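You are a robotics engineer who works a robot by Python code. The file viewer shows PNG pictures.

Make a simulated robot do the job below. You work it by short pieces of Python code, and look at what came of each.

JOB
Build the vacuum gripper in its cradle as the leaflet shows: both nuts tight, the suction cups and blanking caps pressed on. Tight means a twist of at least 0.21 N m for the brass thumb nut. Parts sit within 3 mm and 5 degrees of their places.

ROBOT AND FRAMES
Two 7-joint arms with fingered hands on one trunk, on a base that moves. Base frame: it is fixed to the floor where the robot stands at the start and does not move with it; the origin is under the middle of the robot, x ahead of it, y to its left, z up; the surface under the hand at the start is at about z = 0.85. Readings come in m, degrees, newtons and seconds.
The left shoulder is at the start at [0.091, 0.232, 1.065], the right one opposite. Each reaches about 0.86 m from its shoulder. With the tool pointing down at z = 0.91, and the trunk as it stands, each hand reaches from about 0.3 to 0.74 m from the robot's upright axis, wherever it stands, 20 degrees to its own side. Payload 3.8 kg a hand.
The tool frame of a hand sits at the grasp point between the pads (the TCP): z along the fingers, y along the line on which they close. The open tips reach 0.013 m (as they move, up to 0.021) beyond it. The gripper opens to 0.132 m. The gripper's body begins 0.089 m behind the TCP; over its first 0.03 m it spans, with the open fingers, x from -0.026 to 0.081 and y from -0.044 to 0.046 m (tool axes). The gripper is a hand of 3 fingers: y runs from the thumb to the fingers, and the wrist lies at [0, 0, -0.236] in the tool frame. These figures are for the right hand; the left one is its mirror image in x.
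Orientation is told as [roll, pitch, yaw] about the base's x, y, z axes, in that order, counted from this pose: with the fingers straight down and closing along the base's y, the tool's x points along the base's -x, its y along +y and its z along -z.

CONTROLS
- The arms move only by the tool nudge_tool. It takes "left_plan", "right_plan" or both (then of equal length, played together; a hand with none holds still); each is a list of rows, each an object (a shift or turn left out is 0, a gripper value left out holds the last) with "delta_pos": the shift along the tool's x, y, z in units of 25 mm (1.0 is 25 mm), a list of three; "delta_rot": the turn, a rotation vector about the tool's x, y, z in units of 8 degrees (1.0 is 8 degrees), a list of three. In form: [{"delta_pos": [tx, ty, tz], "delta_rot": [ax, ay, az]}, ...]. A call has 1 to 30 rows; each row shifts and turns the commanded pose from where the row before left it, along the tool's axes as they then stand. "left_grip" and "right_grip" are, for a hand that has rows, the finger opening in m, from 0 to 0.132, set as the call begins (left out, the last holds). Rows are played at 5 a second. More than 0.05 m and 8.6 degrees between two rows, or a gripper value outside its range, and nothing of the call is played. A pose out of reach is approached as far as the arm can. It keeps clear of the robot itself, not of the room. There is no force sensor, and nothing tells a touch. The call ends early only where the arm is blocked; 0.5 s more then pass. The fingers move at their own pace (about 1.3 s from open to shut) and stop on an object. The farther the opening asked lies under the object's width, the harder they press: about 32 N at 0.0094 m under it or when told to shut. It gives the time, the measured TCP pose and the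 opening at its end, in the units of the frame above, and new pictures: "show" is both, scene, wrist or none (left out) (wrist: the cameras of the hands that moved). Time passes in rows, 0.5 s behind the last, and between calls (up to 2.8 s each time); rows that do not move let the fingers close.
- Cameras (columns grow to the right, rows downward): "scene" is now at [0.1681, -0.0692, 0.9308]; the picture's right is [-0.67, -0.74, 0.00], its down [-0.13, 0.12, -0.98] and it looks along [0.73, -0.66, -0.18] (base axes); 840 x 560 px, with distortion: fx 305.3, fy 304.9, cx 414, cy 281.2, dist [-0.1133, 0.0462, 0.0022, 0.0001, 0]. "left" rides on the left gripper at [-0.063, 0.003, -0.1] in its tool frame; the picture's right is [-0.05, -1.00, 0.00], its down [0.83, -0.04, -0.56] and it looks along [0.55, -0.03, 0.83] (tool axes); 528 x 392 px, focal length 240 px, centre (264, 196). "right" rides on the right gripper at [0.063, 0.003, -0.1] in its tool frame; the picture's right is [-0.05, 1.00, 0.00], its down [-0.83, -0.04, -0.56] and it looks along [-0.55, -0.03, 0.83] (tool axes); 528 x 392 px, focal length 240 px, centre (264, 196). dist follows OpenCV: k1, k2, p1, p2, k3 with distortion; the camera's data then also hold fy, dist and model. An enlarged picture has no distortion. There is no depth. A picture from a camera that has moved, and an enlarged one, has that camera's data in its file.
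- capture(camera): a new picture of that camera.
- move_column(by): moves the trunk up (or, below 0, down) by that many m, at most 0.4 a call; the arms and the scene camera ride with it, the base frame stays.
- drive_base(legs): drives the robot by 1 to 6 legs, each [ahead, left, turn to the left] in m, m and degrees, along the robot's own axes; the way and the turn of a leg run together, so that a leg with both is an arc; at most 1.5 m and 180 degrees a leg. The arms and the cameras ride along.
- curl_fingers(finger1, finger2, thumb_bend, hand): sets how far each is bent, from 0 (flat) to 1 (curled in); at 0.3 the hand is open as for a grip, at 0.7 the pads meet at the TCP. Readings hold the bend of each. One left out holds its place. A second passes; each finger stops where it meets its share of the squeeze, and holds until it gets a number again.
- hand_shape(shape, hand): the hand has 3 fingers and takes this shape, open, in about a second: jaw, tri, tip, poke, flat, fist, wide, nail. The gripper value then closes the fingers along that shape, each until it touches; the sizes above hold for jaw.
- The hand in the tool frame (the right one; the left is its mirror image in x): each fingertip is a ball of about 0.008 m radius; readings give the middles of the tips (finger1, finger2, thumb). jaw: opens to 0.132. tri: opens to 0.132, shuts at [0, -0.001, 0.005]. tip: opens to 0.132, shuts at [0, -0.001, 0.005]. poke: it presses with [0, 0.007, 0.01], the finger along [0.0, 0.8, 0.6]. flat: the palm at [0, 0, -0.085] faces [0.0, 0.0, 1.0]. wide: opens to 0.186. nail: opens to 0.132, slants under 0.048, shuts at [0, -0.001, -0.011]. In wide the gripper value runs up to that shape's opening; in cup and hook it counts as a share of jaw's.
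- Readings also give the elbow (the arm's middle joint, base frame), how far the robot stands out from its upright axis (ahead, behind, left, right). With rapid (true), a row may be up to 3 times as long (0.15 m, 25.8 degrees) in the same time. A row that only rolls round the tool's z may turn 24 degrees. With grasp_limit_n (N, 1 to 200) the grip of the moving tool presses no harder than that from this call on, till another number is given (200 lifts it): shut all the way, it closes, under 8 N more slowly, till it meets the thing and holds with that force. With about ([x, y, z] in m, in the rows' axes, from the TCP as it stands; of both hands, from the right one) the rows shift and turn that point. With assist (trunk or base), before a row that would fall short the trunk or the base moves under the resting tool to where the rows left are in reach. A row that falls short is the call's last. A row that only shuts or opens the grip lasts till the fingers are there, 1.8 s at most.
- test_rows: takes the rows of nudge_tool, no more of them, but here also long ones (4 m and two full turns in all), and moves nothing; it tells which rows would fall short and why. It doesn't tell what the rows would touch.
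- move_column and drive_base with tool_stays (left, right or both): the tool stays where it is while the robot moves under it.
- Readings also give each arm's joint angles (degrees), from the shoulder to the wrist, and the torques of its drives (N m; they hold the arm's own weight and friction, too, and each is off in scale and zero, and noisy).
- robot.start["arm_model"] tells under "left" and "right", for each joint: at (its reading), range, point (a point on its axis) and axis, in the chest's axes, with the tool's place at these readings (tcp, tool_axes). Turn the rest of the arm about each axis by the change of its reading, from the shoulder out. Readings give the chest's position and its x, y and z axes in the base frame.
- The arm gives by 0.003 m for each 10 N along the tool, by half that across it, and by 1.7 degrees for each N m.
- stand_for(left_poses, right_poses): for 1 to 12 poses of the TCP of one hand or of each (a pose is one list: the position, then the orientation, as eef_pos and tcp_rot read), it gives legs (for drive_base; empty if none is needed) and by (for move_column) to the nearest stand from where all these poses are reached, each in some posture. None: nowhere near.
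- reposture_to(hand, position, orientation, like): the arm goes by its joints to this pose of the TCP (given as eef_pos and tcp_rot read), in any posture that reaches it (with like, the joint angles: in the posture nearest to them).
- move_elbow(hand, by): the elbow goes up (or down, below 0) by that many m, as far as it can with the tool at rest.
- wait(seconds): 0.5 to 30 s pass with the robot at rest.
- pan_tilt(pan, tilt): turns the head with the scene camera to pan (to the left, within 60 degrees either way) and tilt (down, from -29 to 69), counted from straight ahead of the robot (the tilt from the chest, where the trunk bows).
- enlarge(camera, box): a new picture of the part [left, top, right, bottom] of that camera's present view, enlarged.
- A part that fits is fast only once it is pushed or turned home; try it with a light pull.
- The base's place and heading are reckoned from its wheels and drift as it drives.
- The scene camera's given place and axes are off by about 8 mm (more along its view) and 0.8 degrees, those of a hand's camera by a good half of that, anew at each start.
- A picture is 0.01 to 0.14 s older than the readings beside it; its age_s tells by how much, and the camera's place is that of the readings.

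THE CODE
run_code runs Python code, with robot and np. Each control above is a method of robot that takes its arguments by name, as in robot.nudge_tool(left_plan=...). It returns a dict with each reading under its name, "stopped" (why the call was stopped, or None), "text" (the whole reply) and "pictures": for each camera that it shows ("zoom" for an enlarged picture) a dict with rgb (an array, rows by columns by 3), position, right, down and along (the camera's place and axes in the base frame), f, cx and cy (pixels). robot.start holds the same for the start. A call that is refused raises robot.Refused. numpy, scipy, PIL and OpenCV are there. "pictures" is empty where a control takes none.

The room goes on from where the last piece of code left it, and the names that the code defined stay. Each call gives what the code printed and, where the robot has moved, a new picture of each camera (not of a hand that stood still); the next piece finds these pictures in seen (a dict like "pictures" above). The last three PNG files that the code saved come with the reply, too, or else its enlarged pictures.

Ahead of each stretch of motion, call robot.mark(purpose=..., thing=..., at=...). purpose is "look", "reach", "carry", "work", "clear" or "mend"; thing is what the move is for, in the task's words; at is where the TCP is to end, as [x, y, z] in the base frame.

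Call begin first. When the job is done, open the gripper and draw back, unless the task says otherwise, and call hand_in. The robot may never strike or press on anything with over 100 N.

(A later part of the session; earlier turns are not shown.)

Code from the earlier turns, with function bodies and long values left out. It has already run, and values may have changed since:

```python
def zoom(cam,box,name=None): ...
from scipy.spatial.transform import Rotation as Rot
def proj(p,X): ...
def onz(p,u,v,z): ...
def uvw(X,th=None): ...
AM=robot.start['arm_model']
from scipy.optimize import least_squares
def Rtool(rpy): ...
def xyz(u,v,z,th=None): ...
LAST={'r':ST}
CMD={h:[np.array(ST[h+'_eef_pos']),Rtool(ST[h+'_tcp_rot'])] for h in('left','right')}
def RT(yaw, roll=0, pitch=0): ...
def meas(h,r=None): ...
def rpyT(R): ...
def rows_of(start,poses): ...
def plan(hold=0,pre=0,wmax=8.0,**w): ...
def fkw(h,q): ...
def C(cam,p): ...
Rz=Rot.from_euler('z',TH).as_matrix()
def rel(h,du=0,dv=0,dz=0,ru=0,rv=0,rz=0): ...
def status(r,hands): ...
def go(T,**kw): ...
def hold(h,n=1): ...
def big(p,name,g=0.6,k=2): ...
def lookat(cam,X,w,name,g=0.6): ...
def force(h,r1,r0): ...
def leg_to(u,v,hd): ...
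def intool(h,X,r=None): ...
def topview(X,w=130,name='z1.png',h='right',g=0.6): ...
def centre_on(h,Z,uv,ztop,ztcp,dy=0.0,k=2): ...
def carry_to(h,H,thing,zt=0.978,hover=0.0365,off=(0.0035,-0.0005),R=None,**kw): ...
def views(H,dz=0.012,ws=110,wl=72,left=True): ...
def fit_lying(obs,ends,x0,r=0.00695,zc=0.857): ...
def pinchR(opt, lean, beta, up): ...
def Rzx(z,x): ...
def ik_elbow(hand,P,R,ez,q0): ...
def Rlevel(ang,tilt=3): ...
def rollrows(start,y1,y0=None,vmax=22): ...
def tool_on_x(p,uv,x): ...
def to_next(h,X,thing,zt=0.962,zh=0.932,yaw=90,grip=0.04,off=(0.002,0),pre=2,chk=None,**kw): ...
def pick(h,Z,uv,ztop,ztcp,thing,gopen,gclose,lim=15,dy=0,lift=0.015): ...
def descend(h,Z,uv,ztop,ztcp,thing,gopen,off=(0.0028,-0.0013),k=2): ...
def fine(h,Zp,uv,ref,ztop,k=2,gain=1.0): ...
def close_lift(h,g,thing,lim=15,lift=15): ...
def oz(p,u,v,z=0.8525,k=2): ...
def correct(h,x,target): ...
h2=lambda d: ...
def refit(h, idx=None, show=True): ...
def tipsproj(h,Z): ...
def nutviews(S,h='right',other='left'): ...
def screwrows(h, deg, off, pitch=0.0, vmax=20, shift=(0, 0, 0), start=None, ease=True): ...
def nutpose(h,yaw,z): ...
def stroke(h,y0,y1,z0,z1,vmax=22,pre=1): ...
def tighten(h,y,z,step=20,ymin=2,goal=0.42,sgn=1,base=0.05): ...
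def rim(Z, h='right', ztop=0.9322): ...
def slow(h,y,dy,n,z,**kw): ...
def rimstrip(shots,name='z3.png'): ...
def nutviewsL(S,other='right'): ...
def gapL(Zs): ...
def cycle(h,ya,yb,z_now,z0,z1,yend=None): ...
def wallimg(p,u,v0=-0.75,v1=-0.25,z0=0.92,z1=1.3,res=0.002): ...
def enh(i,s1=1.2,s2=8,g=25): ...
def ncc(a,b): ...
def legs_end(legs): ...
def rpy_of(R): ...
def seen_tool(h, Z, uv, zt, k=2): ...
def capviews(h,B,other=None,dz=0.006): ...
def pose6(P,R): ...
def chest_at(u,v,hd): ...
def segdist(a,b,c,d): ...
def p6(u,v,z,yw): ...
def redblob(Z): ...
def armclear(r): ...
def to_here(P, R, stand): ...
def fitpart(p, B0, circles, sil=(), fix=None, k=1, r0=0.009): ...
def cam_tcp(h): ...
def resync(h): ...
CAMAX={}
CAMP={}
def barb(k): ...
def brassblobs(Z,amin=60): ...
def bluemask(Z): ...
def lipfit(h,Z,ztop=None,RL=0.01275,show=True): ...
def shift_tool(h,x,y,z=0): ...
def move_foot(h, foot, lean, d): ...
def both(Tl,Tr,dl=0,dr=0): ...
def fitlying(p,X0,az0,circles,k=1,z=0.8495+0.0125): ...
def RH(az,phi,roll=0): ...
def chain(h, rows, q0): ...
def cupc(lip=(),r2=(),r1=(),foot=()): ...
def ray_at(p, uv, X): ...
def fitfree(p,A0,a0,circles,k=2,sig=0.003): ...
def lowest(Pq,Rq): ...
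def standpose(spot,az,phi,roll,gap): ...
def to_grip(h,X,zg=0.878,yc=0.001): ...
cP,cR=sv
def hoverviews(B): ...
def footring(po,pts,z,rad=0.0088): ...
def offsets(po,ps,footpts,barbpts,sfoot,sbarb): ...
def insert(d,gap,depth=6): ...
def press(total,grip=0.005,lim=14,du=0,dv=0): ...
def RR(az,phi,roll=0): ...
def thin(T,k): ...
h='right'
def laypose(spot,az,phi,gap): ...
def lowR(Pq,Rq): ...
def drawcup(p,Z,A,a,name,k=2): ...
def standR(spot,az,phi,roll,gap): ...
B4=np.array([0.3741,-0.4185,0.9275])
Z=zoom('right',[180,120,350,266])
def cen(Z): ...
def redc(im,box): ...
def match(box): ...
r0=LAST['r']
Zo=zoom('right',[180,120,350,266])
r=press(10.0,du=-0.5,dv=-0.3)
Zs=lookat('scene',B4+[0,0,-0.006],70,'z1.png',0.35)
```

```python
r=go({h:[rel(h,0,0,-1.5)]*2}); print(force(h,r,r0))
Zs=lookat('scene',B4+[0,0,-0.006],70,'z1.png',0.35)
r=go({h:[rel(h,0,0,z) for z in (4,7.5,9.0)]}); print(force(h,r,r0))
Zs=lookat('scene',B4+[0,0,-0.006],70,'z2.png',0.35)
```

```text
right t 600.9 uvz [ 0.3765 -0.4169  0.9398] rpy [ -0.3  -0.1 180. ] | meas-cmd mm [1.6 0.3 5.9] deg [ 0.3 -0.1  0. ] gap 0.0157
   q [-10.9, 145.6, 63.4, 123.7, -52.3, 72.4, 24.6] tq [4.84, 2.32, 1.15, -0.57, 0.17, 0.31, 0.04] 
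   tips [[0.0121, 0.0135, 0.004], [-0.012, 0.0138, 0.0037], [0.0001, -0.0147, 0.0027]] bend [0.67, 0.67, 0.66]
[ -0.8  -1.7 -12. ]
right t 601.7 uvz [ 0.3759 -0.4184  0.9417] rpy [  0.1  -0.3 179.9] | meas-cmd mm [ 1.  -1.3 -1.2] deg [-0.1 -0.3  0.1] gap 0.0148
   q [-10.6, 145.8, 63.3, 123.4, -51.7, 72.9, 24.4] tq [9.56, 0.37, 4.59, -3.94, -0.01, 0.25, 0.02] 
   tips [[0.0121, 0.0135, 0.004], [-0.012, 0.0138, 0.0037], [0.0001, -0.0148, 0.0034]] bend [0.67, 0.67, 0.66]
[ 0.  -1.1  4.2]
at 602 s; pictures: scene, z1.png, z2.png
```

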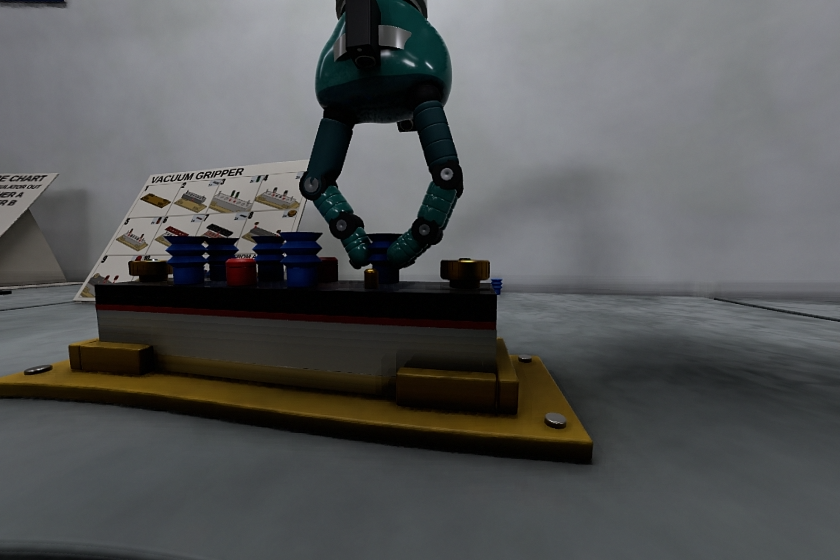

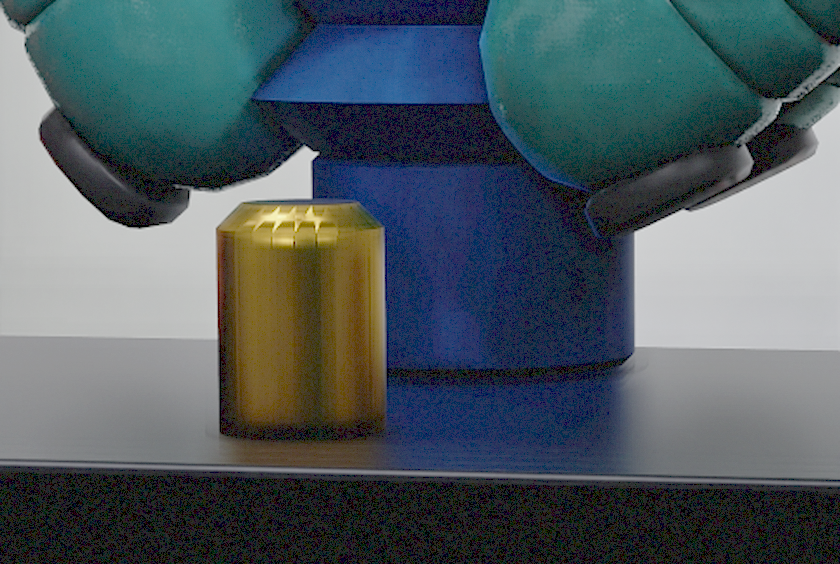

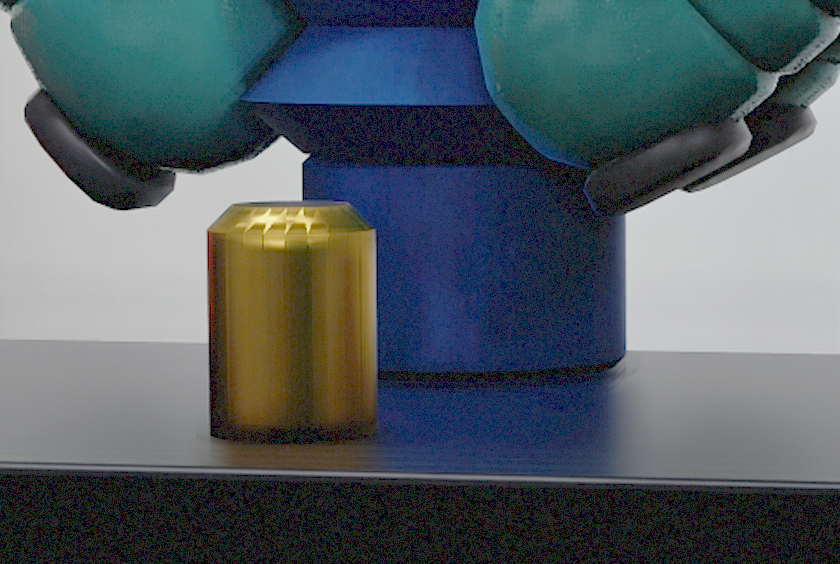

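```python
Pw=xyz(0.6724,-0.5388,0.8717); Rw=RR(60,-76)
print(CAMP[h],CAMAX[h])
pc=robot.capture(camera='right')['pictures']['right']; pcc=C(h,pc); P,R=meas(h)
pw=dict(pcc); Q=Rw@R.T
pw['position']=Pw+Q@(np.array(pcc['position'])-P)
for k in('right','down','along'): pw[k]=Q@np.array(pcc[k])
for px in [(528,160),(420,112),(300,52),(190,2),(432,124)]: print(px,uvw(onz(pw,*px,0.8495)))
print('lip',uvw(onz(pw,453,83,0.8818)))
Zs=lookat('scene',np.array([0.8228,-0.56,0.86]),100,'z1.png',0.8); p_=C('scene',Zs)
for u in (0.86,0.87,0.88,0.90,0.92): print(u,proj(p_,xyz(u,-0.58,0.8495)).round(1))
print('cup foot',proj(p_,xyz(0.8228-0.0085,-0.5318,0.8495)).round(1),'lip',proj(p_,xyz(0.8228,-0.5318,0.8818)).round(1))
```

```text
[ 0.064   0.003  -0.1007] [[-0.0494 -0.8316 -0.5532]
 [ 0.9988 -0.0412 -0.0271]
 [-0.0003 -0.554   0.8326]]
(528, 160) [ 0.8361 -0.5865  0.8495]
(420, 112) [ 0.8352 -0.51    0.8495]
(300, 52) [ 0.8481 -0.3241  0.8495]
(190, 2) [0.8619 0.1759 0.8495]
(432, 124) [ 0.8266 -0.5268  0.8495]
lip [ 0.8237 -0.5279  0.8818]
0.86 [473.5 305.4]
0.87 [467.7 300.5]
0.88 [462.1 295.8]
0.9 [451.4 286.7]
0.92 [441.2 278.1]
cup foot [301.1 325. ] lip [301.3 193.9]
at 602 s; pictures: z1.png
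```

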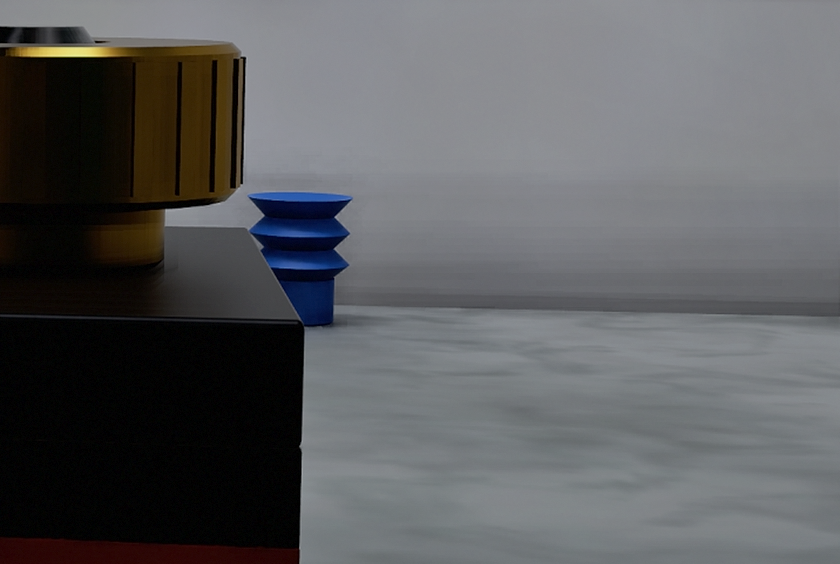

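```python
c6=xyz(0.8228,-0.5318,0.8818)
def RW(yaw,lean): return Rz@Rot.from_euler('y',-lean,degrees=True).as_matrix()@Rz.T@RT(yaw)
R6=RW(23,2.5); print(uvw(R6[:,2]),rpyT(R6))
HP=np.array([[0.081,0.015,-0.1],[0.081,-0.015,-0.1],[0.081,0,-0.14],[-0.043,0.012,-0.106],[-0.043,-0.012,-0.106],[-0.028,-0.046,-0.1],[-0.028,0.046,-0.1],[0.028,0.046,-0.1],[0.028,-0.046,-0.1],[0.023,0.066,-0.04],[-0.023,0.066,-0.04],[0.011,-0.066,-0.04],[-0.011,-0.066,-0.04]])
def umax(P,R): return max(max(uvw(P+R@q)[0] for q in HP),uvw(P+R@[0,0,-0.236])[0]+0.045)
hov=np.r_[c6[:2],0.911]-R6[:,1]*0.001-np.r_[R6[:2,2],0]*0.035
P0,R0=CMD[h]
wp=[(P0+[0,0,0.04],R0,0.018,0.008),(xyz(0.42,-0.43,1.0),RT(160),0.03,0.02),(xyz(0.58,-0.48,0.985),RT(105),0.04,0.04),(xyz(0.75,-0.52,0.945),RW(47,2.5),0.035,0.03),(hov+xyz(-0.012,0,0.008),RW(25,2.5),0.02,0.008),(hov,R6,0.01,0)]
T=plan(right=wp,pre=2); print(len(T[h]),'umax',max(umax(*q) for q in T[h]).round(3))
rt=robot.test_rows(right_plan=rows_of(CMD[h],T[h]+[(hov-[0,0,0.038],R6)])); print(rt['text'][:300])
print([(round(e,1),q.round().astype(int).tolist()) for e,q in chain(h,T[h][3::4]+T[h][-1:],LAST['r']['right_joint angles'])])
print([uvw(p).round(3).tolist() for p,_ in T[h][:10]])
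```

```text
[ 0.0436  0.     -0.999 ] [-0.9774 -2.3012 23.0196]
27 umax 0.861
every row is in reach
right fingertips at the last pose, as now bent (base frame): [[0.581, -0.768, 0.867], [0.605, -0.766, 0.868], [0.594, -0.796, 0.868]]
[(np.float64(0.0), [-9, 146, 65, 121, -49, 76, 24]), (np.float64(0.0), [-5, 140, 60, 115, -49, 83, 36]), (np.float64(0.0), [-5, 133, 51, 107, -54, 87, 53]), (np.float64(0.0), [-8, 132, 44, 94, -57, 86, 69]), (np.float64(0.0), [-16, 136, 39, 75, -55, 82, 83]), (np.float64(0.0), [-35, 145, 39, 47, -45, 82, 93]), (np.float64(1.4), [-58, 147, 84, 28, -73, 92, 97])]
[[0.375, -0.417, 0.943], [0.375, -0.417, 0.943], [0.375, -0.417, 0.95], [0.375, -0.417, 0.967], [0.379, -0.418, 0.984], [0.392, -0.422, 0.989], [0.41, -0.427, 0.996], [0.43, -0.433, 0.999], [0.453, -0.44, 0.997], [0.476, -0.447, 0.995]]
at 602 s; pictures: scene
```

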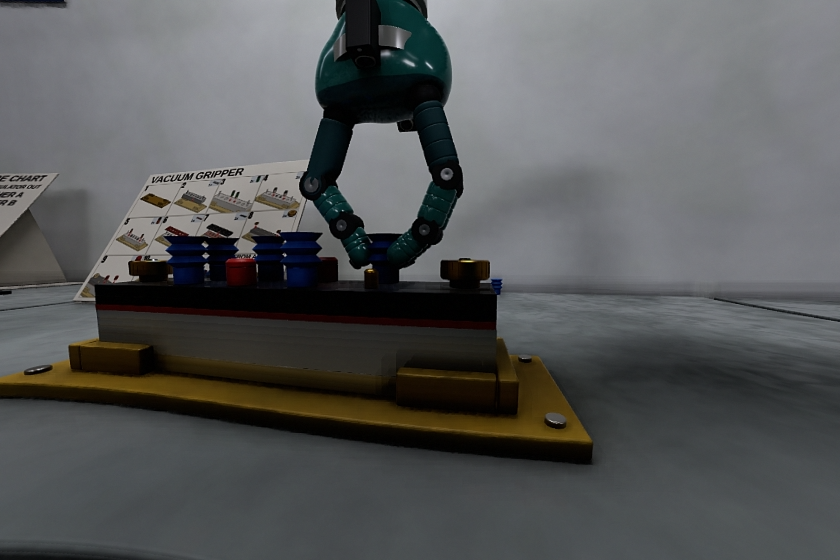

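```python
robot.mark(purpose='clear',thing='suction cup on the far right barb',at=[float(x) for x in P0+[0,0,0.04]])
r=go({h:[rel(h,0,0,-1.5)]*2},right_grip=0.029,grasp_limit_n=200)
robot.mark(purpose='reach',thing='last blue suction cup',at=[float(c6[0]),float(c6[1]),0.873])
T=plan(right=wp); r=go(T)
Z=zoom('right',[180,110,350,236]); big(Z,'z1.png',0.6); XR=lipfit(h,Z,0.882)
Zs=lookat('scene',np.array([0.8228,-0.56,0.95]),220,'z2.png',0.7)
```

```text
right t 602.5 uvz [ 0.3759 -0.4184  0.9419] rpy [  0.   -0.3 179.9] | meas-cmd mm [ 1.  -1.3  0.5] deg [ 0.  -0.3  0.1] gap 0.0217
   q [-10.6, 145.7, 63.3, 123.4, -51.7, 72.8, 24.4] tq [8.39, 0.92, 4.14, -3.58, -0.02, 0.1, 0.04] 
   tips [[0.0122, 0.0177, 0.0042], [-0.0119, 0.0177, 0.0049], [0.0006, -0.0187, 0.0051]] bend [0.64, 0.64, 0.64]
Traceback (most recent call last):
  File "code326", line 4, in <module>
    T=plan(right=wp); r=go(T)
                        ~~^^^
  File "code38", line 11, in go
    assert 'every row is in reach' in rt['text'], rt['text']
           ^^^^^^^^^^^^^^^^^^^^^^^^^^^^^^^^^^^^^
AssertionError: right hand would fall short: row 25 (row 25: joint 2 at its end (1 is at the shoulder); short by 0.005 m and 1.0 degrees; another posture of the arm reaches the last pose; with assist the robot looks for a place from which the rows are in reach)
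right fingertips at the last pose, as now bent (base frame): [[0.58, -0.761, 0.905], [0.604, -0.759, 0.905], [0.595, -0.801, 0.906]]
at 603 s; pictures: scene, right
```

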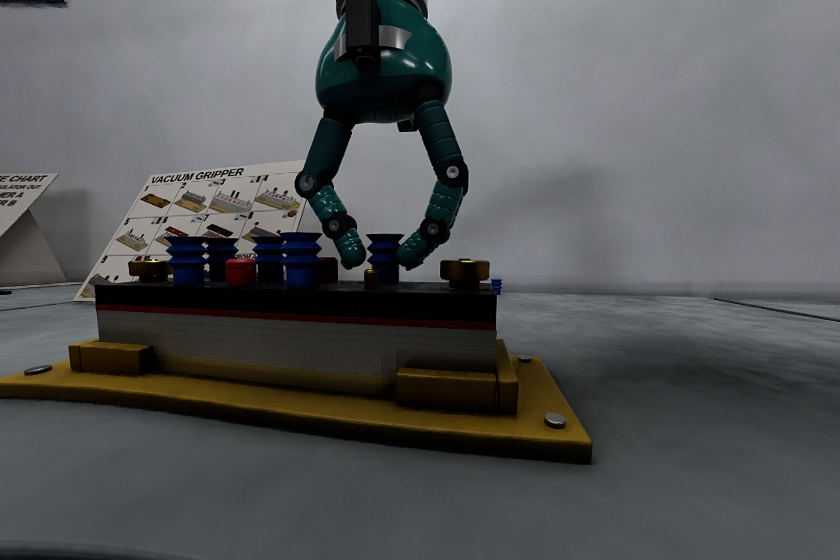

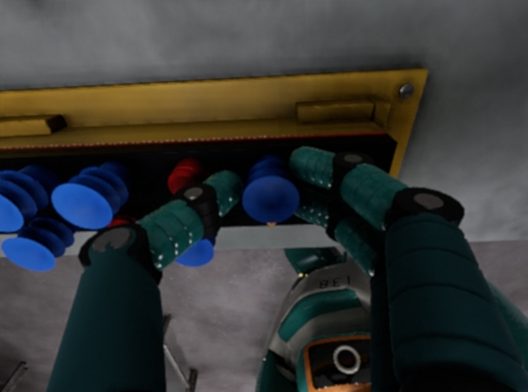

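```python
rr=LAST['r']; print('elbow',uvw(rr['right_elbow']),'chest',rr['chest position'],cP, np.array(rr['chest axes']).round(3))
cP=np.array(rr['chest position']); cR=np.array(rr['chest axes']).T
q0=np.array(rr['right_joint angles']); print(uvw(fkw(h,q0)[2][0]),uvw(fkw(h,q0)[2][3]))
rng=np.array(AM[h]['range'])
def ikz(P,R,ze,q):
    def f(x):
        p,T_,pts=fkw(h,x); return np.r_[(p-P)*1000,Rot.from_matrix(T_@R.T).as_rotvec()*300,(pts[3][2]-ze)*100]
    o=least_squares(f,np.clip(q,rng[:,0]+.5,rng[:,1]-.5),bounds=(rng[:,0],rng[:,1]),x_scale=10,max_nfev=60); return o.x,np.linalg.norm(o.fun[:6]),uvw(fkw(h,o.x)[2][3])
for name,(P_,R_) in {'rise':(P0+[0,0,0.055],R0),'mid':(xyz(0.58,-0.48,0.985),RT(105)),'hover':(hov,R6),'N4':(xyz(0.3441,-0.4183,0.95),RT(145))}.items():
    q=q0.copy(); q=chain(h,[(P_,R_)],q)[0][1]; z0=fkw(h,q)[2][3][2]; print(name)
    for dz in np.arange(0,0.25,0.04):
        q,e,E_=ikz(P_,R_,z0-dz,q); print('  ',round(e,1),q.round().astype(int).tolist(),E_.round(3))
```

```text
elbow [ 0.4722 -0.694   1.2458] chest [-0.1269, -0.5182, 1.0431] [-0.1272 -0.5187  1.0456] [[ 0.798  0.345 -0.494]
 [-0.396  0.918  0.   ]
 [ 0.453  0.196  0.87 ]]
[ 0.1876 -0.6456  1.0332] [ 0.4763 -0.6911  1.2483]
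rise
   0.0 [-6, 145, 67, 118, -46, 81, 22] [ 0.467 -0.701  1.259]
   0.0 [-24, 143, 88, 117, -53, 90, 29] [ 0.499 -0.689  1.219]
   0.0 [-41, 144, 107, 118, -59, 98, 35] [ 0.52  -0.673  1.179]
   0.2 [-52, 147, 121, 118, -63, 104, 38] [ 0.53  -0.658  1.148]
   1.1 [-53, 147, 121, 118, -63, 104, 38] [ 0.531 -0.658  1.146]
   1.9 [-54, 147, 122, 118, -64, 105, 38] [ 0.532 -0.658  1.144]
   2.7 [-54, 147, 123, 118, -64, 105, 38] [ 0.532 -0.658  1.142]
mid
   0.0 [-6, 131, 48, 99, -57, 88, 63] [ 0.494 -0.766  1.213]
   0.0 [-32, 127, 80, 98, -65, 97, 68] [ 0.516 -0.768  1.173]
   0.0 [-61, 128, 116, 98, -74, 106, 71] [ 0.532 -0.762  1.133]
   0.1 [-66, 129, 121, 98, -75, 107, 72] [ 0.535 -0.759  1.125]
   0.2 [-66, 129, 121, 98, -75, 107, 72] [ 0.535 -0.759  1.125]
   0.3 [-66, 129, 121, 98, -75, 107, 72] [ 0.535 -0.759  1.125]
   0.4 [-66, 129, 122, 98, -75, 107, 72] [ 0.535 -0.759  1.125]
hover
   1.3 [-58, 147, 88, 28, -76, 93, 97] [ 0.54  -0.657  1.111]
   2.0 [-65, 147, 109, 29, -92, 97, 98] [ 0.543 -0.661  1.099]
   2.3 [-66, 147, 112, 30, -94, 98, 98] [ 0.543 -0.662  1.097]
   2.3 [-66, 147, 112, 30, -94, 98, 98] [ 0.543 -0.662  1.097]
   2.3 [-66, 147, 112, 30, -94, 98, 98] [ 0.543 -0.662  1.097]
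   2.3 [-66, 147, 112, 30, -94, 98, 98] [ 0.543 -0.662  1.097]
   2.3 [-66, 147, 112, 30, -94, 98, 98] [ 0.543 -0.662  1.097]
N4
   0.0 [-15, 147, 73, 125, -52, 75, 67] [ 0.479 -0.679  1.244]
   0.0 [-31, 146, 91, 125, -59, 84, 73] [ 0.506 -0.669  1.204]
   0.0 [-46, 147, 107, 125, -64, 92, 77] [ 0.524 -0.656  1.164]
   1.3 [-48, 147, 109, 126, -64, 93, 78] [ 0.526 -0.656  1.158]
   2.5 [-49, 147, 111, 126, -65, 93, 78] [ 0.528 -0.656  1.154]
   3.6 [-51, 147, 112, 126, -65, 94, 78] [ 0.529 -0.656  1.15 ]
   4.6 [-52, 147, 113, 126, -66, 95, 78] [ 0.531 -0.656  1.147]
at 603 s; pictures: none, as the robot has not moved
```

```python
def ikq(P,R,q1,q):
    def f(x):
        p,T_,pts=fkw(h,x); return np.r_[(p-P)*1000,Rot.from_matrix(T_@R.T).as_rotvec()*300,(x[0]-q1)*0.3]
    o=least_squares(f,np.clip(q,rng[:,0]+.5,rng[:,1]-.5),bounds=(rng[:,0],rng[:,1]),x_scale=10,max_nfev=60); return o.x,np.linalg.norm(o.fun[:6]),uvw(fkw(h,o.x)[2][3])
for name,(P_,R_) in {'rise':(P0+[0,0,0.055],R0),'mid':(xyz(0.58,-0.48,0.985),RT(105)),'far':(xyz(0.72,-0.51,0.95),RT(55)),'hover':(hov,R6),'grip':(hov-[0,0,0.038],R6)}.items():
    q=chain(h,[(P_,R_)],q0)[0][1]; print(name)
    for q1 in range(-20,121,20):
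        q,e,E_=ikq(P_,R_,q1,q); print('  ',round(e,1),q.round().astype(int).tolist(),E_.round(3))
```

```text
rise
   0.0 [-20, 143, 83, 117, -52, 88, 28] [ 0.492 -0.692  1.228]
   0.0 [0, 147, 60, 118, -43, 78, 19] [ 0.452 -0.703  1.273]
   1.3 [1, 147, 59, 118, -42, 78, 19] [ 0.451 -0.705  1.275]
   2.6 [2, 147, 57, 118, -42, 77, 18] [ 0.449 -0.707  1.276]
   3.8 [3, 147, 57, 119, -42, 77, 18] [ 0.447 -0.709  1.277]
   5.0 [4, 147, 56, 119, -41, 77, 17] [ 0.446 -0.711  1.279]
   6.1 [4, 147, 55, 119, -41, 76, 17] [ 0.444 -0.712  1.28 ]
   7.2 [5, 147, 54, 119, -41, 76, 17] [ 0.443 -0.714  1.281]
mid
   0.0 [-20, 128, 65, 98, -62, 93, 66] [ 0.508 -0.769  1.19 ]
   0.0 [0, 134, 39, 99, -53, 85, 61] [ 0.485 -0.764  1.227]
   0.2 [14, 147, 14, 100, -38, 74, 50] [ 0.439 -0.737  1.281]
   0.9 [14, 147, 13, 100, -38, 74, 50] [ 0.438 -0.738  1.282]
   1.6 [14, 147, 13, 100, -38, 74, 50] [ 0.438 -0.738  1.282]
   2.3 [15, 147, 13, 100, -38, 74, 50] [ 0.437 -0.739  1.282]
   3.0 [15, 147, 13, 101, -38, 73, 50] [ 0.437 -0.74   1.283]
   3.7 [15, 147, 12, 101, -38, 73, 50] [ 0.436 -0.74   1.283]
far
   0.0 [-20, 138, 40, 69, -52, 84, 85] [ 0.51  -0.722  1.2  ]
   0.4 [-10, 147, 16, 69, -35, 76, 77] [ 0.488 -0.693  1.234]
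   1.3 [-10, 147, 15, 70, -35, 76, 77] [ 0.487 -0.694  1.235]
   2.1 [-10, 147, 15, 70, -35, 76, 77] [ 0.487 -0.695  1.236]
   2.9 [-9, 147, 15, 71, -34, 75, 77] [ 0.486 -0.695  1.237]
   3.7 [-9, 147, 14, 71, -34, 75, 77] [ 0.485 -0.696  1.238]
   4.5 [-9, 147, 14, 71, -34, 75, 77] [ 0.485 -0.697  1.238]
   5.3 [-8, 147, 14, 72, -34, 75, 77] [ 0.484 -0.697  1.239]
hover
   4.4 [-47, 147, 54, 33, -51, 86, 96] [ 0.535 -0.66   1.136]
   5.9 [-45, 147, 48, 35, -47, 84, 96] [ 0.533 -0.661  1.142]
   7.3 [-43, 147, 44, 36, -44, 83, 96] [ 0.532 -0.662  1.147]
   8.6 [-41, 147, 41, 37, -42, 82, 96] [ 0.53  -0.663  1.151]
   9.7 [-40, 147, 38, 39, -40, 81, 96] [ 0.529 -0.664  1.154]
   10.8 [-39, 147, 36, 40, -39, 80, 96] [ 0.528 -0.665  1.157]
   11.9 [-38, 147, 34, 41, -38, 79, 96] [ 0.527 -0.666  1.16 ]
   12.9 [-37, 147, 32, 42, -37, 79, 96] [ 0.526 -0.667  1.163]
grip
   3.7 [-49, 147, 49, 36, -46, 80, 96] [ 0.537 -0.662  1.128]
   5.2 [-47, 147, 45, 38, -43, 78, 96] [ 0.536 -0.663  1.133]
   6.5 [-45, 147, 41, 39, -41, 77, 96] [ 0.535 -0.663  1.137]
   7.8 [-44, 147, 39, 40, -40, 76, 96] [ 0.534 -0.664  1.141]
   8.9 [-43, 147, 37, 42, -38, 76, 96] [ 0.533 -0.665  1.144]
   10.0 [-42, 147, 35, 43, -37, 75, 96] [ 0.532 -0.666  1.147]
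   11.1 [-41, 147, 33, 43, -37, 74, 96] [ 0.531 -0.666  1.15 ]
   12.1 [-40, 147, 32, 44, -36, 74, 96] [ 0.53  -0.667  1.152]
at 603 s; pictures: none, as the robot has not moved
```

```python
def minq2(P,R,q):
    def f(x):
        p,T_,pts=fkw(h,x); return np.r_[(p-P)*1000,Rot.from_matrix(T_@R.T).as_rotvec()*300,(x[1]-100)*0.02]
    rg=rng.copy(); rg[1,1]=170
    o=least_squares(f,np.clip(q,rg[:,0]+.5,rg[:,1]-.5),bounds=(rg[:,0],rg[:,1]),x_scale=10,max_nfev=100); return o.x.round().astype(int).tolist(),round(np.linalg.norm(o.fun[:6]),2)
for lean in (2.5,4,6,8):
    Rl=RW(23,lean); print(lean,minq2(np.r_[c6[:2],0.911],Rl,[-55,146,80,30,-70,90,96]),minq2(np.r_[c6[:2],0.873],Rl,[-55,146,80,30,-70,90,96]))
for q1 in (60,80,100,120):
    print([ (lambda t:(t[0].round().astype(int).tolist(),round(t[1],1),t[2].round(3).tolist()))(ikq(P_,R_,q1,np.array([q1,110,-55,60,-80,90,95.]))) for P_,R_ in [(xyz(0.72,-0.52,0.97),RT(45)),(hov,R6),(hov-[0,0,0.038],R6)]])
qa=chain(h,[(xyz(0.42,-0.43,1.0),RT(165))],q0)[0][1]; qb=ikq(xyz(0.72,-0.52,0.97),RT(45),95,np.array([95,110,-55,60,-80,90,95.]))[0]
for s in np.linspace(0,1,9):
    p,T_,pts=fkw(h,qa*(1-s)+qb*s); print(round(s,2),uvw(p).round(3),uvw(T_[:,2]).round(2),'elbow',uvw(pts[3]).round(2))
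```

```text
2.5 ([-59, 149, 90, 24, -78, 94, 95], np.float64(0.02)) ([-63, 147, 90, 30, -76, 89, 98], np.float64(0.01))
4 ([-59, 146, 90, 31, -78, 92, 99], np.float64(0.01)) ([-63, 144, 90, 36, -77, 87, 101], np.float64(0.01))
6 ([-59, 142, 90, 38, -79, 90, 103], np.float64(0.01)) ([-63, 142, 90, 42, -78, 85, 105], np.float64(0.01))
8 ([-59, 140, 90, 44, -81, 88, 106], np.float64(0.01)) ([-63, 139, 90, 47, -80, 83, 108], np.float64(0.01))
[([95, 84, -36, 78, -91, 115, 106], np.float64(1.8), [0.564, -0.744, 1.079]), ([91, 67, -15, 50, -127, 115, 102], np.float64(1.2), [0.574, -0.672, 1.026]), ([85, 62, -4, 53, -135, 115, 100], np.float64(0.9), [0.57, -0.668, 0.991])]
[([96, 84, -37, 78, -91, 115, 106], np.float64(0.8), [0.564, -0.743, 1.08]), ([92, 67, -15, 50, -127, 115, 101], np.float64(0.5), [0.574, -0.671, 1.027]), ([85, 62, -4, 52, -136, 115, 100], np.float64(0.2), [0.571, -0.666, 0.992])]
[([100, 86, -44, 78, -87, 112, 106], np.float64(0.0), [0.562, -0.747, 1.092]), ([100, 76, -45, 50, -103, 105, 106], np.float64(0.0), [0.573, -0.695, 1.067]), ([100, 79, -57, 53, -93, 96, 109], np.float64(0.0), [0.572, -0.707, 1.067])]
[([120, 91, -74, 79, -78, 103, 105], np.float64(0.0), [0.551, -0.756, 1.134]), ([120, 81, -88, 51, -78, 92, 107], np.float64(0.0), [0.565, -0.7, 1.12]), ([120, 81, -97, 54, -73, 85, 107], np.float64(0.0), [0.565, -0.703, 1.116])]
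0.0 [ 0.42 -0.43  1.  ] [ 0. -0. -1.] elbow [ 0.47 -0.72  1.25]
0.12 [ 0.5   -0.457  1.039] [ 0.11  0.08 -0.99] elbow [ 0.47 -0.77  1.24]
0.25 [ 0.566 -0.498  1.064] [ 0.17  0.13 -0.98] elbow [ 0.47 -0.81  1.22]
0.38 [ 0.619 -0.541  1.069] [ 0.18  0.17 -0.97] elbow [ 0.48 -0.84  1.19]
0.5 [ 0.659 -0.573  1.054] [ 0.16  0.19 -0.97] elbow [ 0.49 -0.85  1.15]
0.62 [ 0.687 -0.586  1.028] [ 0.11  0.19 -0.98] elbow [ 0.51 -0.85  1.12]
0.75 [ 0.706 -0.578  0.998] [ 0.05  0.16 -0.99] elbow [ 0.53 -0.83  1.09]
0.88 [ 0.716 -0.554  0.977] [ 0.01  0.1  -1.  ] elbow [ 0.55 -0.79  1.08]
1.0 [ 0.72 -0.52  0.97] [ 0.  0. -1.] elbow [ 0.56 -0.74  1.08]
at 603 s; pictures: none, as the robot has not moved
```

```python
Pe=xyz(0.79,-0.53,0.932); Re=RW(27,2.5)
qb=ikq(Pe,Re,110,np.array([110,85,-60,60,-85,100,105.]))[0]; print(qb.round())
Ps=xyz(0.385,-0.42,0.995)
qa=chain(h,[(Ps,R0)],q0)[0][1]
for s in np.linspace(0,1,9):
    p,T_,pts=fkw(h,qa*(1-s)+qb*s); print(round(s,2),uvw(p).round(3),'umax %.3f'%umax(p,T_))
def rpy_base(R):
    M=R@Rtool([0,0,0]).T; return Rot.from_matrix(M).as_euler('xyz',degrees=True)
ori=rpy_base(Re); print(ori,np.abs(Rtool(ori)-Re).max())
assert np.abs(Rtool(ori)-Re).max()<1e-6
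robot.mark(purpose='reach',thing='last blue suction cup',at=[float(c6[0]),float(c6[1]),0.873])
r=go(plan(right=[(CMD[h][0]+[0,0,0.04],R0,0.02,0.008),(Ps,R0,0.02,0)]))
r=robot.reposture_to(hand='right',position=[float(x) for x in Pe],orientation=[float(x) for x in ori],like=[float(x) for x in qb])
LAST['r']=r; CMD[h]=[Pe,Re]; status(r,[h])
```

```text
[110.  85. -66.  63. -87. 100. 111.]
0.0 [ 0.385 -0.42   0.995] umax 0.466
0.12 [ 0.486 -0.436  1.041] umax 0.553
0.25 [ 0.574 -0.48   1.073] umax 0.624
0.38 [ 0.646 -0.531  1.076] umax 0.703
0.5 [ 0.7   -0.571  1.051] umax 0.759
0.62 [ 0.738 -0.587  1.008] umax 0.797
0.75 [ 0.762 -0.579  0.964] umax 0.817
0.88 [ 0.777 -0.556  0.935] umax 0.825
1.0 [ 0.79  -0.53   0.932] umax 0.831
[-1.1355 -2.2274  7.2365] 2.220446049250313e-16
right t 604.0 uvz [ 0.3865 -0.4216  0.9948] rpy [  0.   -0.3 179.9] | meas-cmd mm [ 1.5 -1.6 -0.2] deg [ 0.  -0.3  0.1] gap 0.0292
   q [-7.7, 143.5, 66.7, 117.4, -47.3, 81.9, 20.5] tq [8.4, 2.19, 4.13, -3.94, -0.01, 0.15, 0.03] 
   tips [[0.0118, 0.0233, 0.0047], [-0.0121, 0.0222, 0.0051], [-0.0002, -0.0236, 0.0044]] bend [0.61, 0.61, 0.61]
right t 608.6 uvz [ 0.7899 -0.5302  0.9317] rpy [-0.9 -2.3 27.1] | meas-cmd mm [-0.1 -0.2 -0.3] deg [-0.2 -0.1 -0.1] gap 0.0292
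   q [109.7, 84.3, -65.0, 62.2, -87.5, 100.6, 110.6] tq [11.91, 5.55, 5.32, -0.1, -0.04, 0.16, 0.09] 
   tips [[0.0118, 0.0233, 0.0047], [-0.0121, 0.0222, 0.0051], [-0.0002, -0.0236, 0.0044]] bend [0.61, 0.61, 0.61]
at 609 s; pictures: scene, right
```

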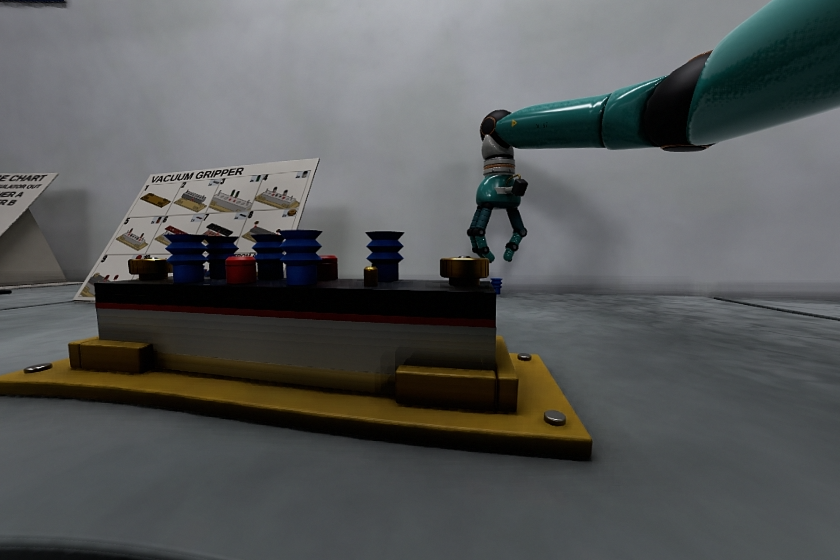

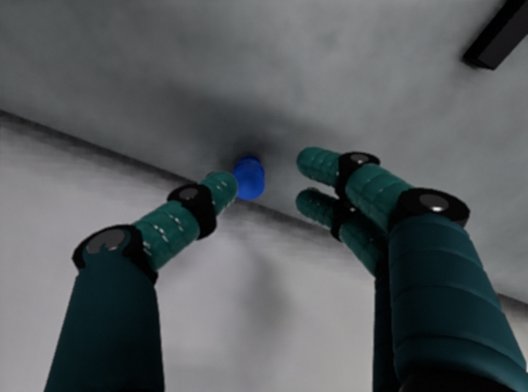

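```python
Z=zoom('right',[190,130,330,234]); big(Z,'z1.png',0.6); XR=lipfit(h,Z,0.882)
pc=C(h,seen['right'])
for px in [(10,115),(140,167),(280,214),(510,302)]: print(uvw(onz(pc,*px,0.8495)))
Zs=lookat('scene',np.array([0.8228,-0.56,0.95]),220,'z2.png',0.7)
```

```text
right lip at given z [ 0.8226 -0.5317  0.882 ] radius 13.06 tool [-26.4 -15.4  51.1] | by size [ 0.8204 -0.5322  0.8855] tool [-24.3 -14.9  47.5] inl 0.64
[ 0.8596 -0.7116  0.8495]
[ 0.8644 -0.6157  0.8495]
[ 0.8608 -0.485   0.8495]
[ 0.8679 -0.1536  0.8495]
at 609 s; pictures: z1.png, z2.png
```

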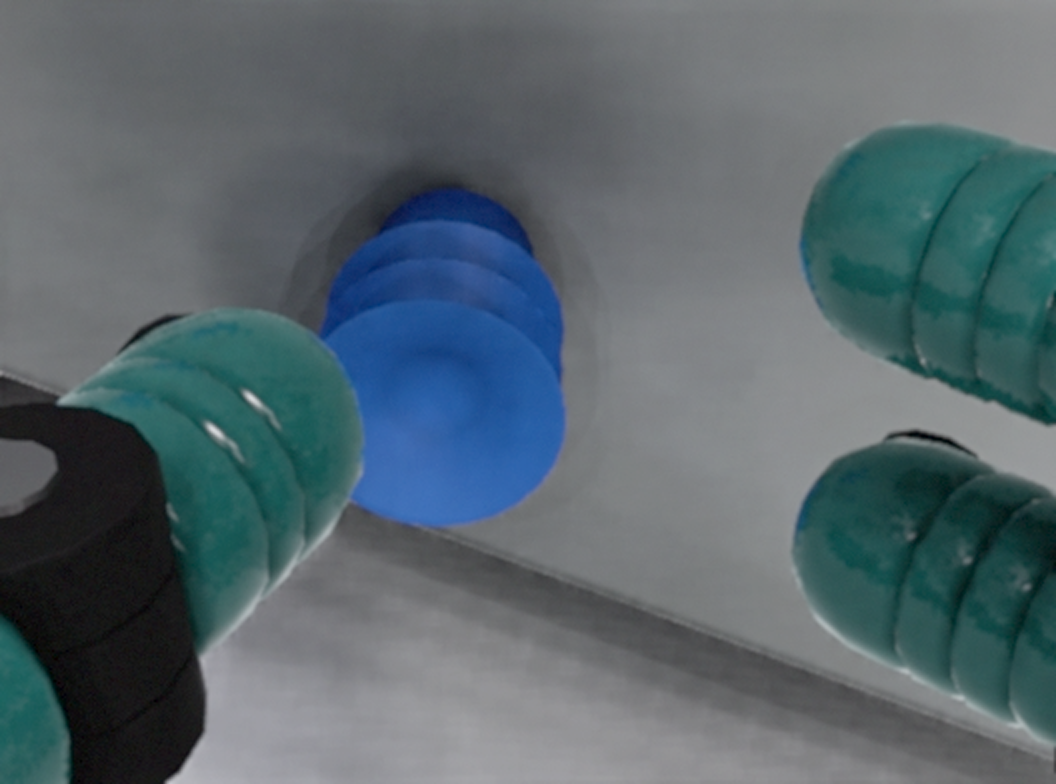

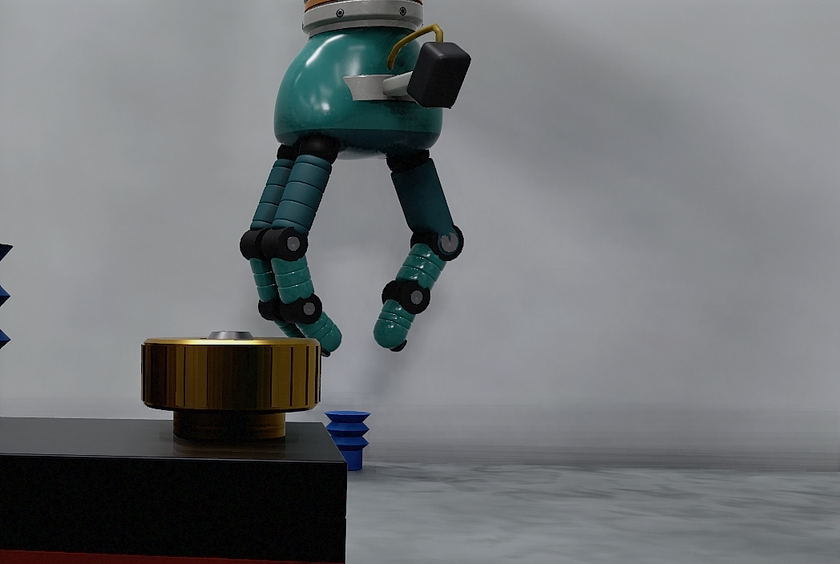

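```python
R6=RW(23,2.0); Gc=np.r_[XR[0][:2],0.8683]
Pg6=Gc-R6@np.array([0.0,0.001,0.0046]); print(uvw(Pg6),'umax',umax(Pg6,R6))
wp=[(Pg6-R6[:,2]*0.036,R6,0.016,0.008),(Pg6,R6,0.010,0)]
T=plan(right=wp); print([uvw(p).round(3).tolist() for p,_ in T[h]])
r=go(T,right_grip=0.037)
Z=zoom('right',[180,120,350,266]); big(Z,'z1.png',0.6); XR=lipfit(h,Z,0.882)
P,R=meas(h); print('groove in tool',(R.T@(np.r_[XR[0][:2],0.8683]-P)*1000).round(1))
Zs=lookat('scene',np.array([0.8228,-0.54,0.88]),100,'z2.png',0.7)
```

```text
[ 0.8228 -0.5326  0.8729] umax 0.8633928378135654
[[0.795, -0.53, 0.928], [0.808, -0.531, 0.919], [0.819, -0.532, 0.909], [0.822, -0.533, 0.899], [0.822, -0.533, 0.889], [0.823, -0.533, 0.879], [0.823, -0.533, 0.873]]
right t 610.4 uvz [ 0.8229 -0.5319  0.8729] rpy [-0.8 -1.8 23.1] | meas-cmd mm [ 0.1  0.7 -0. ] deg [ 0.   0.  -0.1] gap 0.0364
   q [104.9, 78.9, -66.0, 51.0, -88.7, 94.5, 107.4] tq [12.73, 7.54, 4.63, 0.01, 0.04, 0.03, 0.02] 
   tips [[0.0113, 0.026, 0.0041], [-0.0121, 0.0261, 0.0047], [-0.0002, -0.0267, 0.0046]] bend [0.59, 0.59, 0.59]
right lip at given z [ 0.8227 -0.5315  0.882 ] radius 13.05 tool [-0.2  0.3 -9.1] | by size [ 0.8213 -0.5321  0.884 ] tool [  1.2   0.4 -11.2] inl 0.99
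groove in tool [0.2 0.5 4.6]
at 610 s; pictures: scene, right, z1.png, z2.png
```

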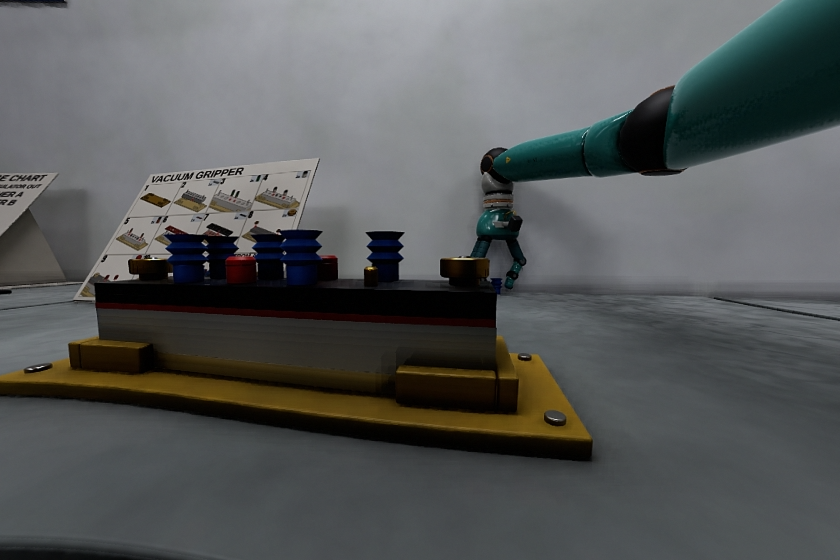

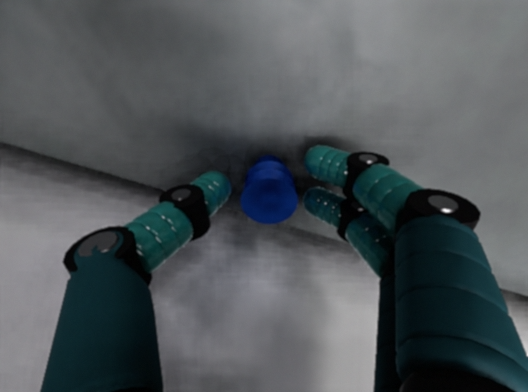

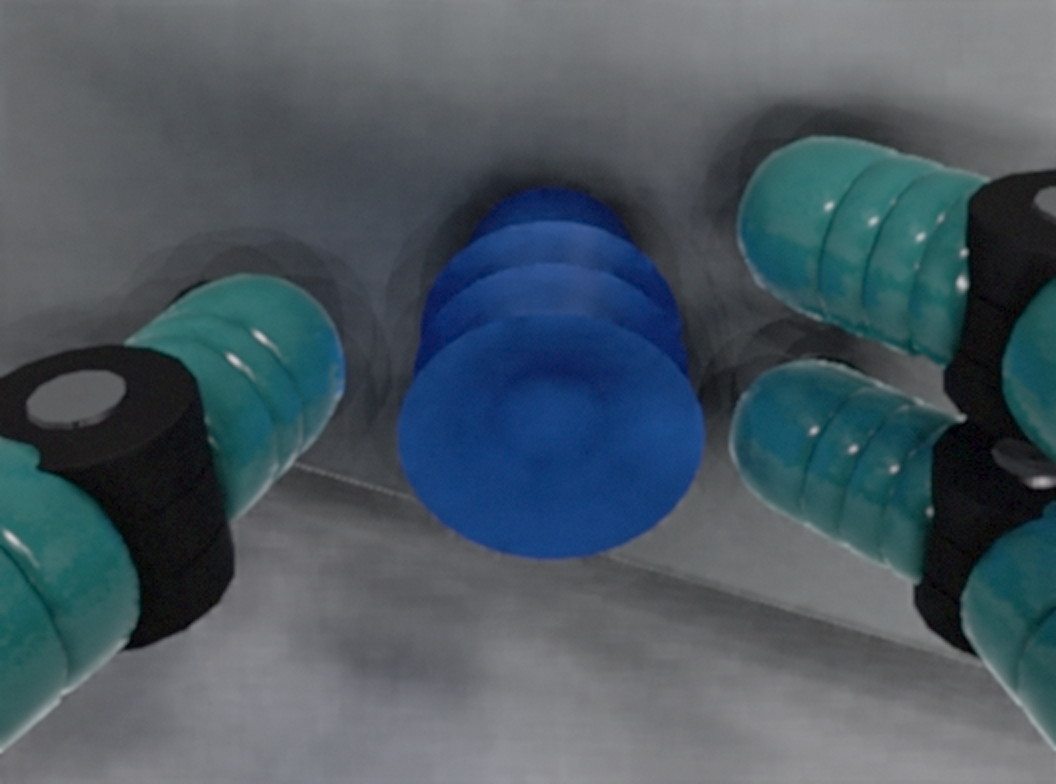

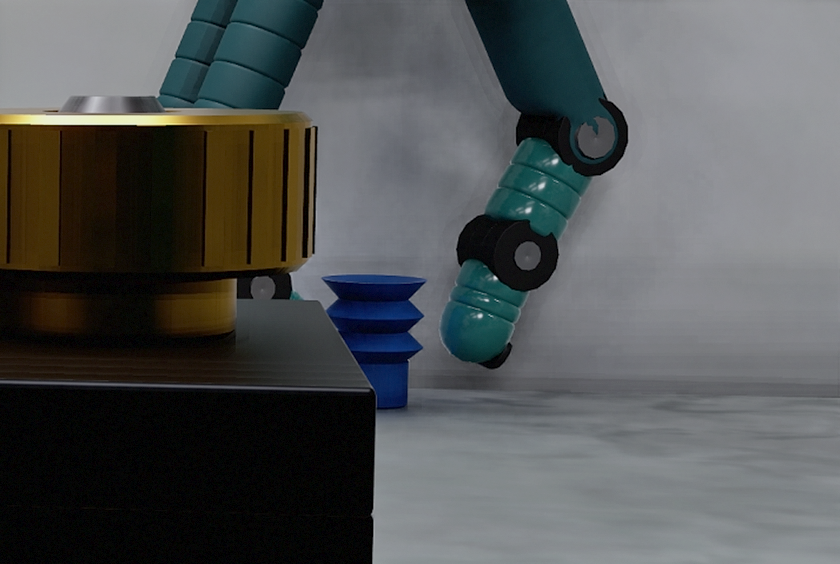

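```python
r=go(hold(h,4),right_grip=0.0145,grasp_limit_n=10)
Z=zoom('right',[180,120,350,266]); big(Z,'z1.png',0.6); XR2=lipfit(h,Z,0.882); print(cen(Z))
Zs=lookat('scene',np.array([0.8228,-0.54,0.88]),100,'z2.png',0.7)
```

```text
right t 612.1 uvz [ 0.8229 -0.5322  0.873 ] rpy [-0.8 -1.8 23.1] | meas-cmd mm [0.1 0.4 0.1] deg [ 0.   0.  -0.1] gap 0.0196
   q [104.8, 78.9, -66.0, 51.1, -88.7, 94.5, 107.4] tq [13.16, 6.91, 4.5, -0.28, -0.02, 0.12, 0.04] 
   tips [[0.012, 0.0164, 0.0053], [-0.0115, 0.0166, 0.0044], [-0.0002, -0.0167, 0.0025]] bend [0.65, 0.65, 0.64]
right lip at given z [ 0.8226 -0.5305  0.882 ] radius 13.58 tool [-0.6  1.5 -9. ] | by size [ 0.8189 -0.532   0.8874] tool [  3.2   1.5 -14.5] inl 0.76
(np.float64(288.93), np.float64(196.46), 25786)
at 612 s; pictures: scene, right, z1.png, z2.png
```

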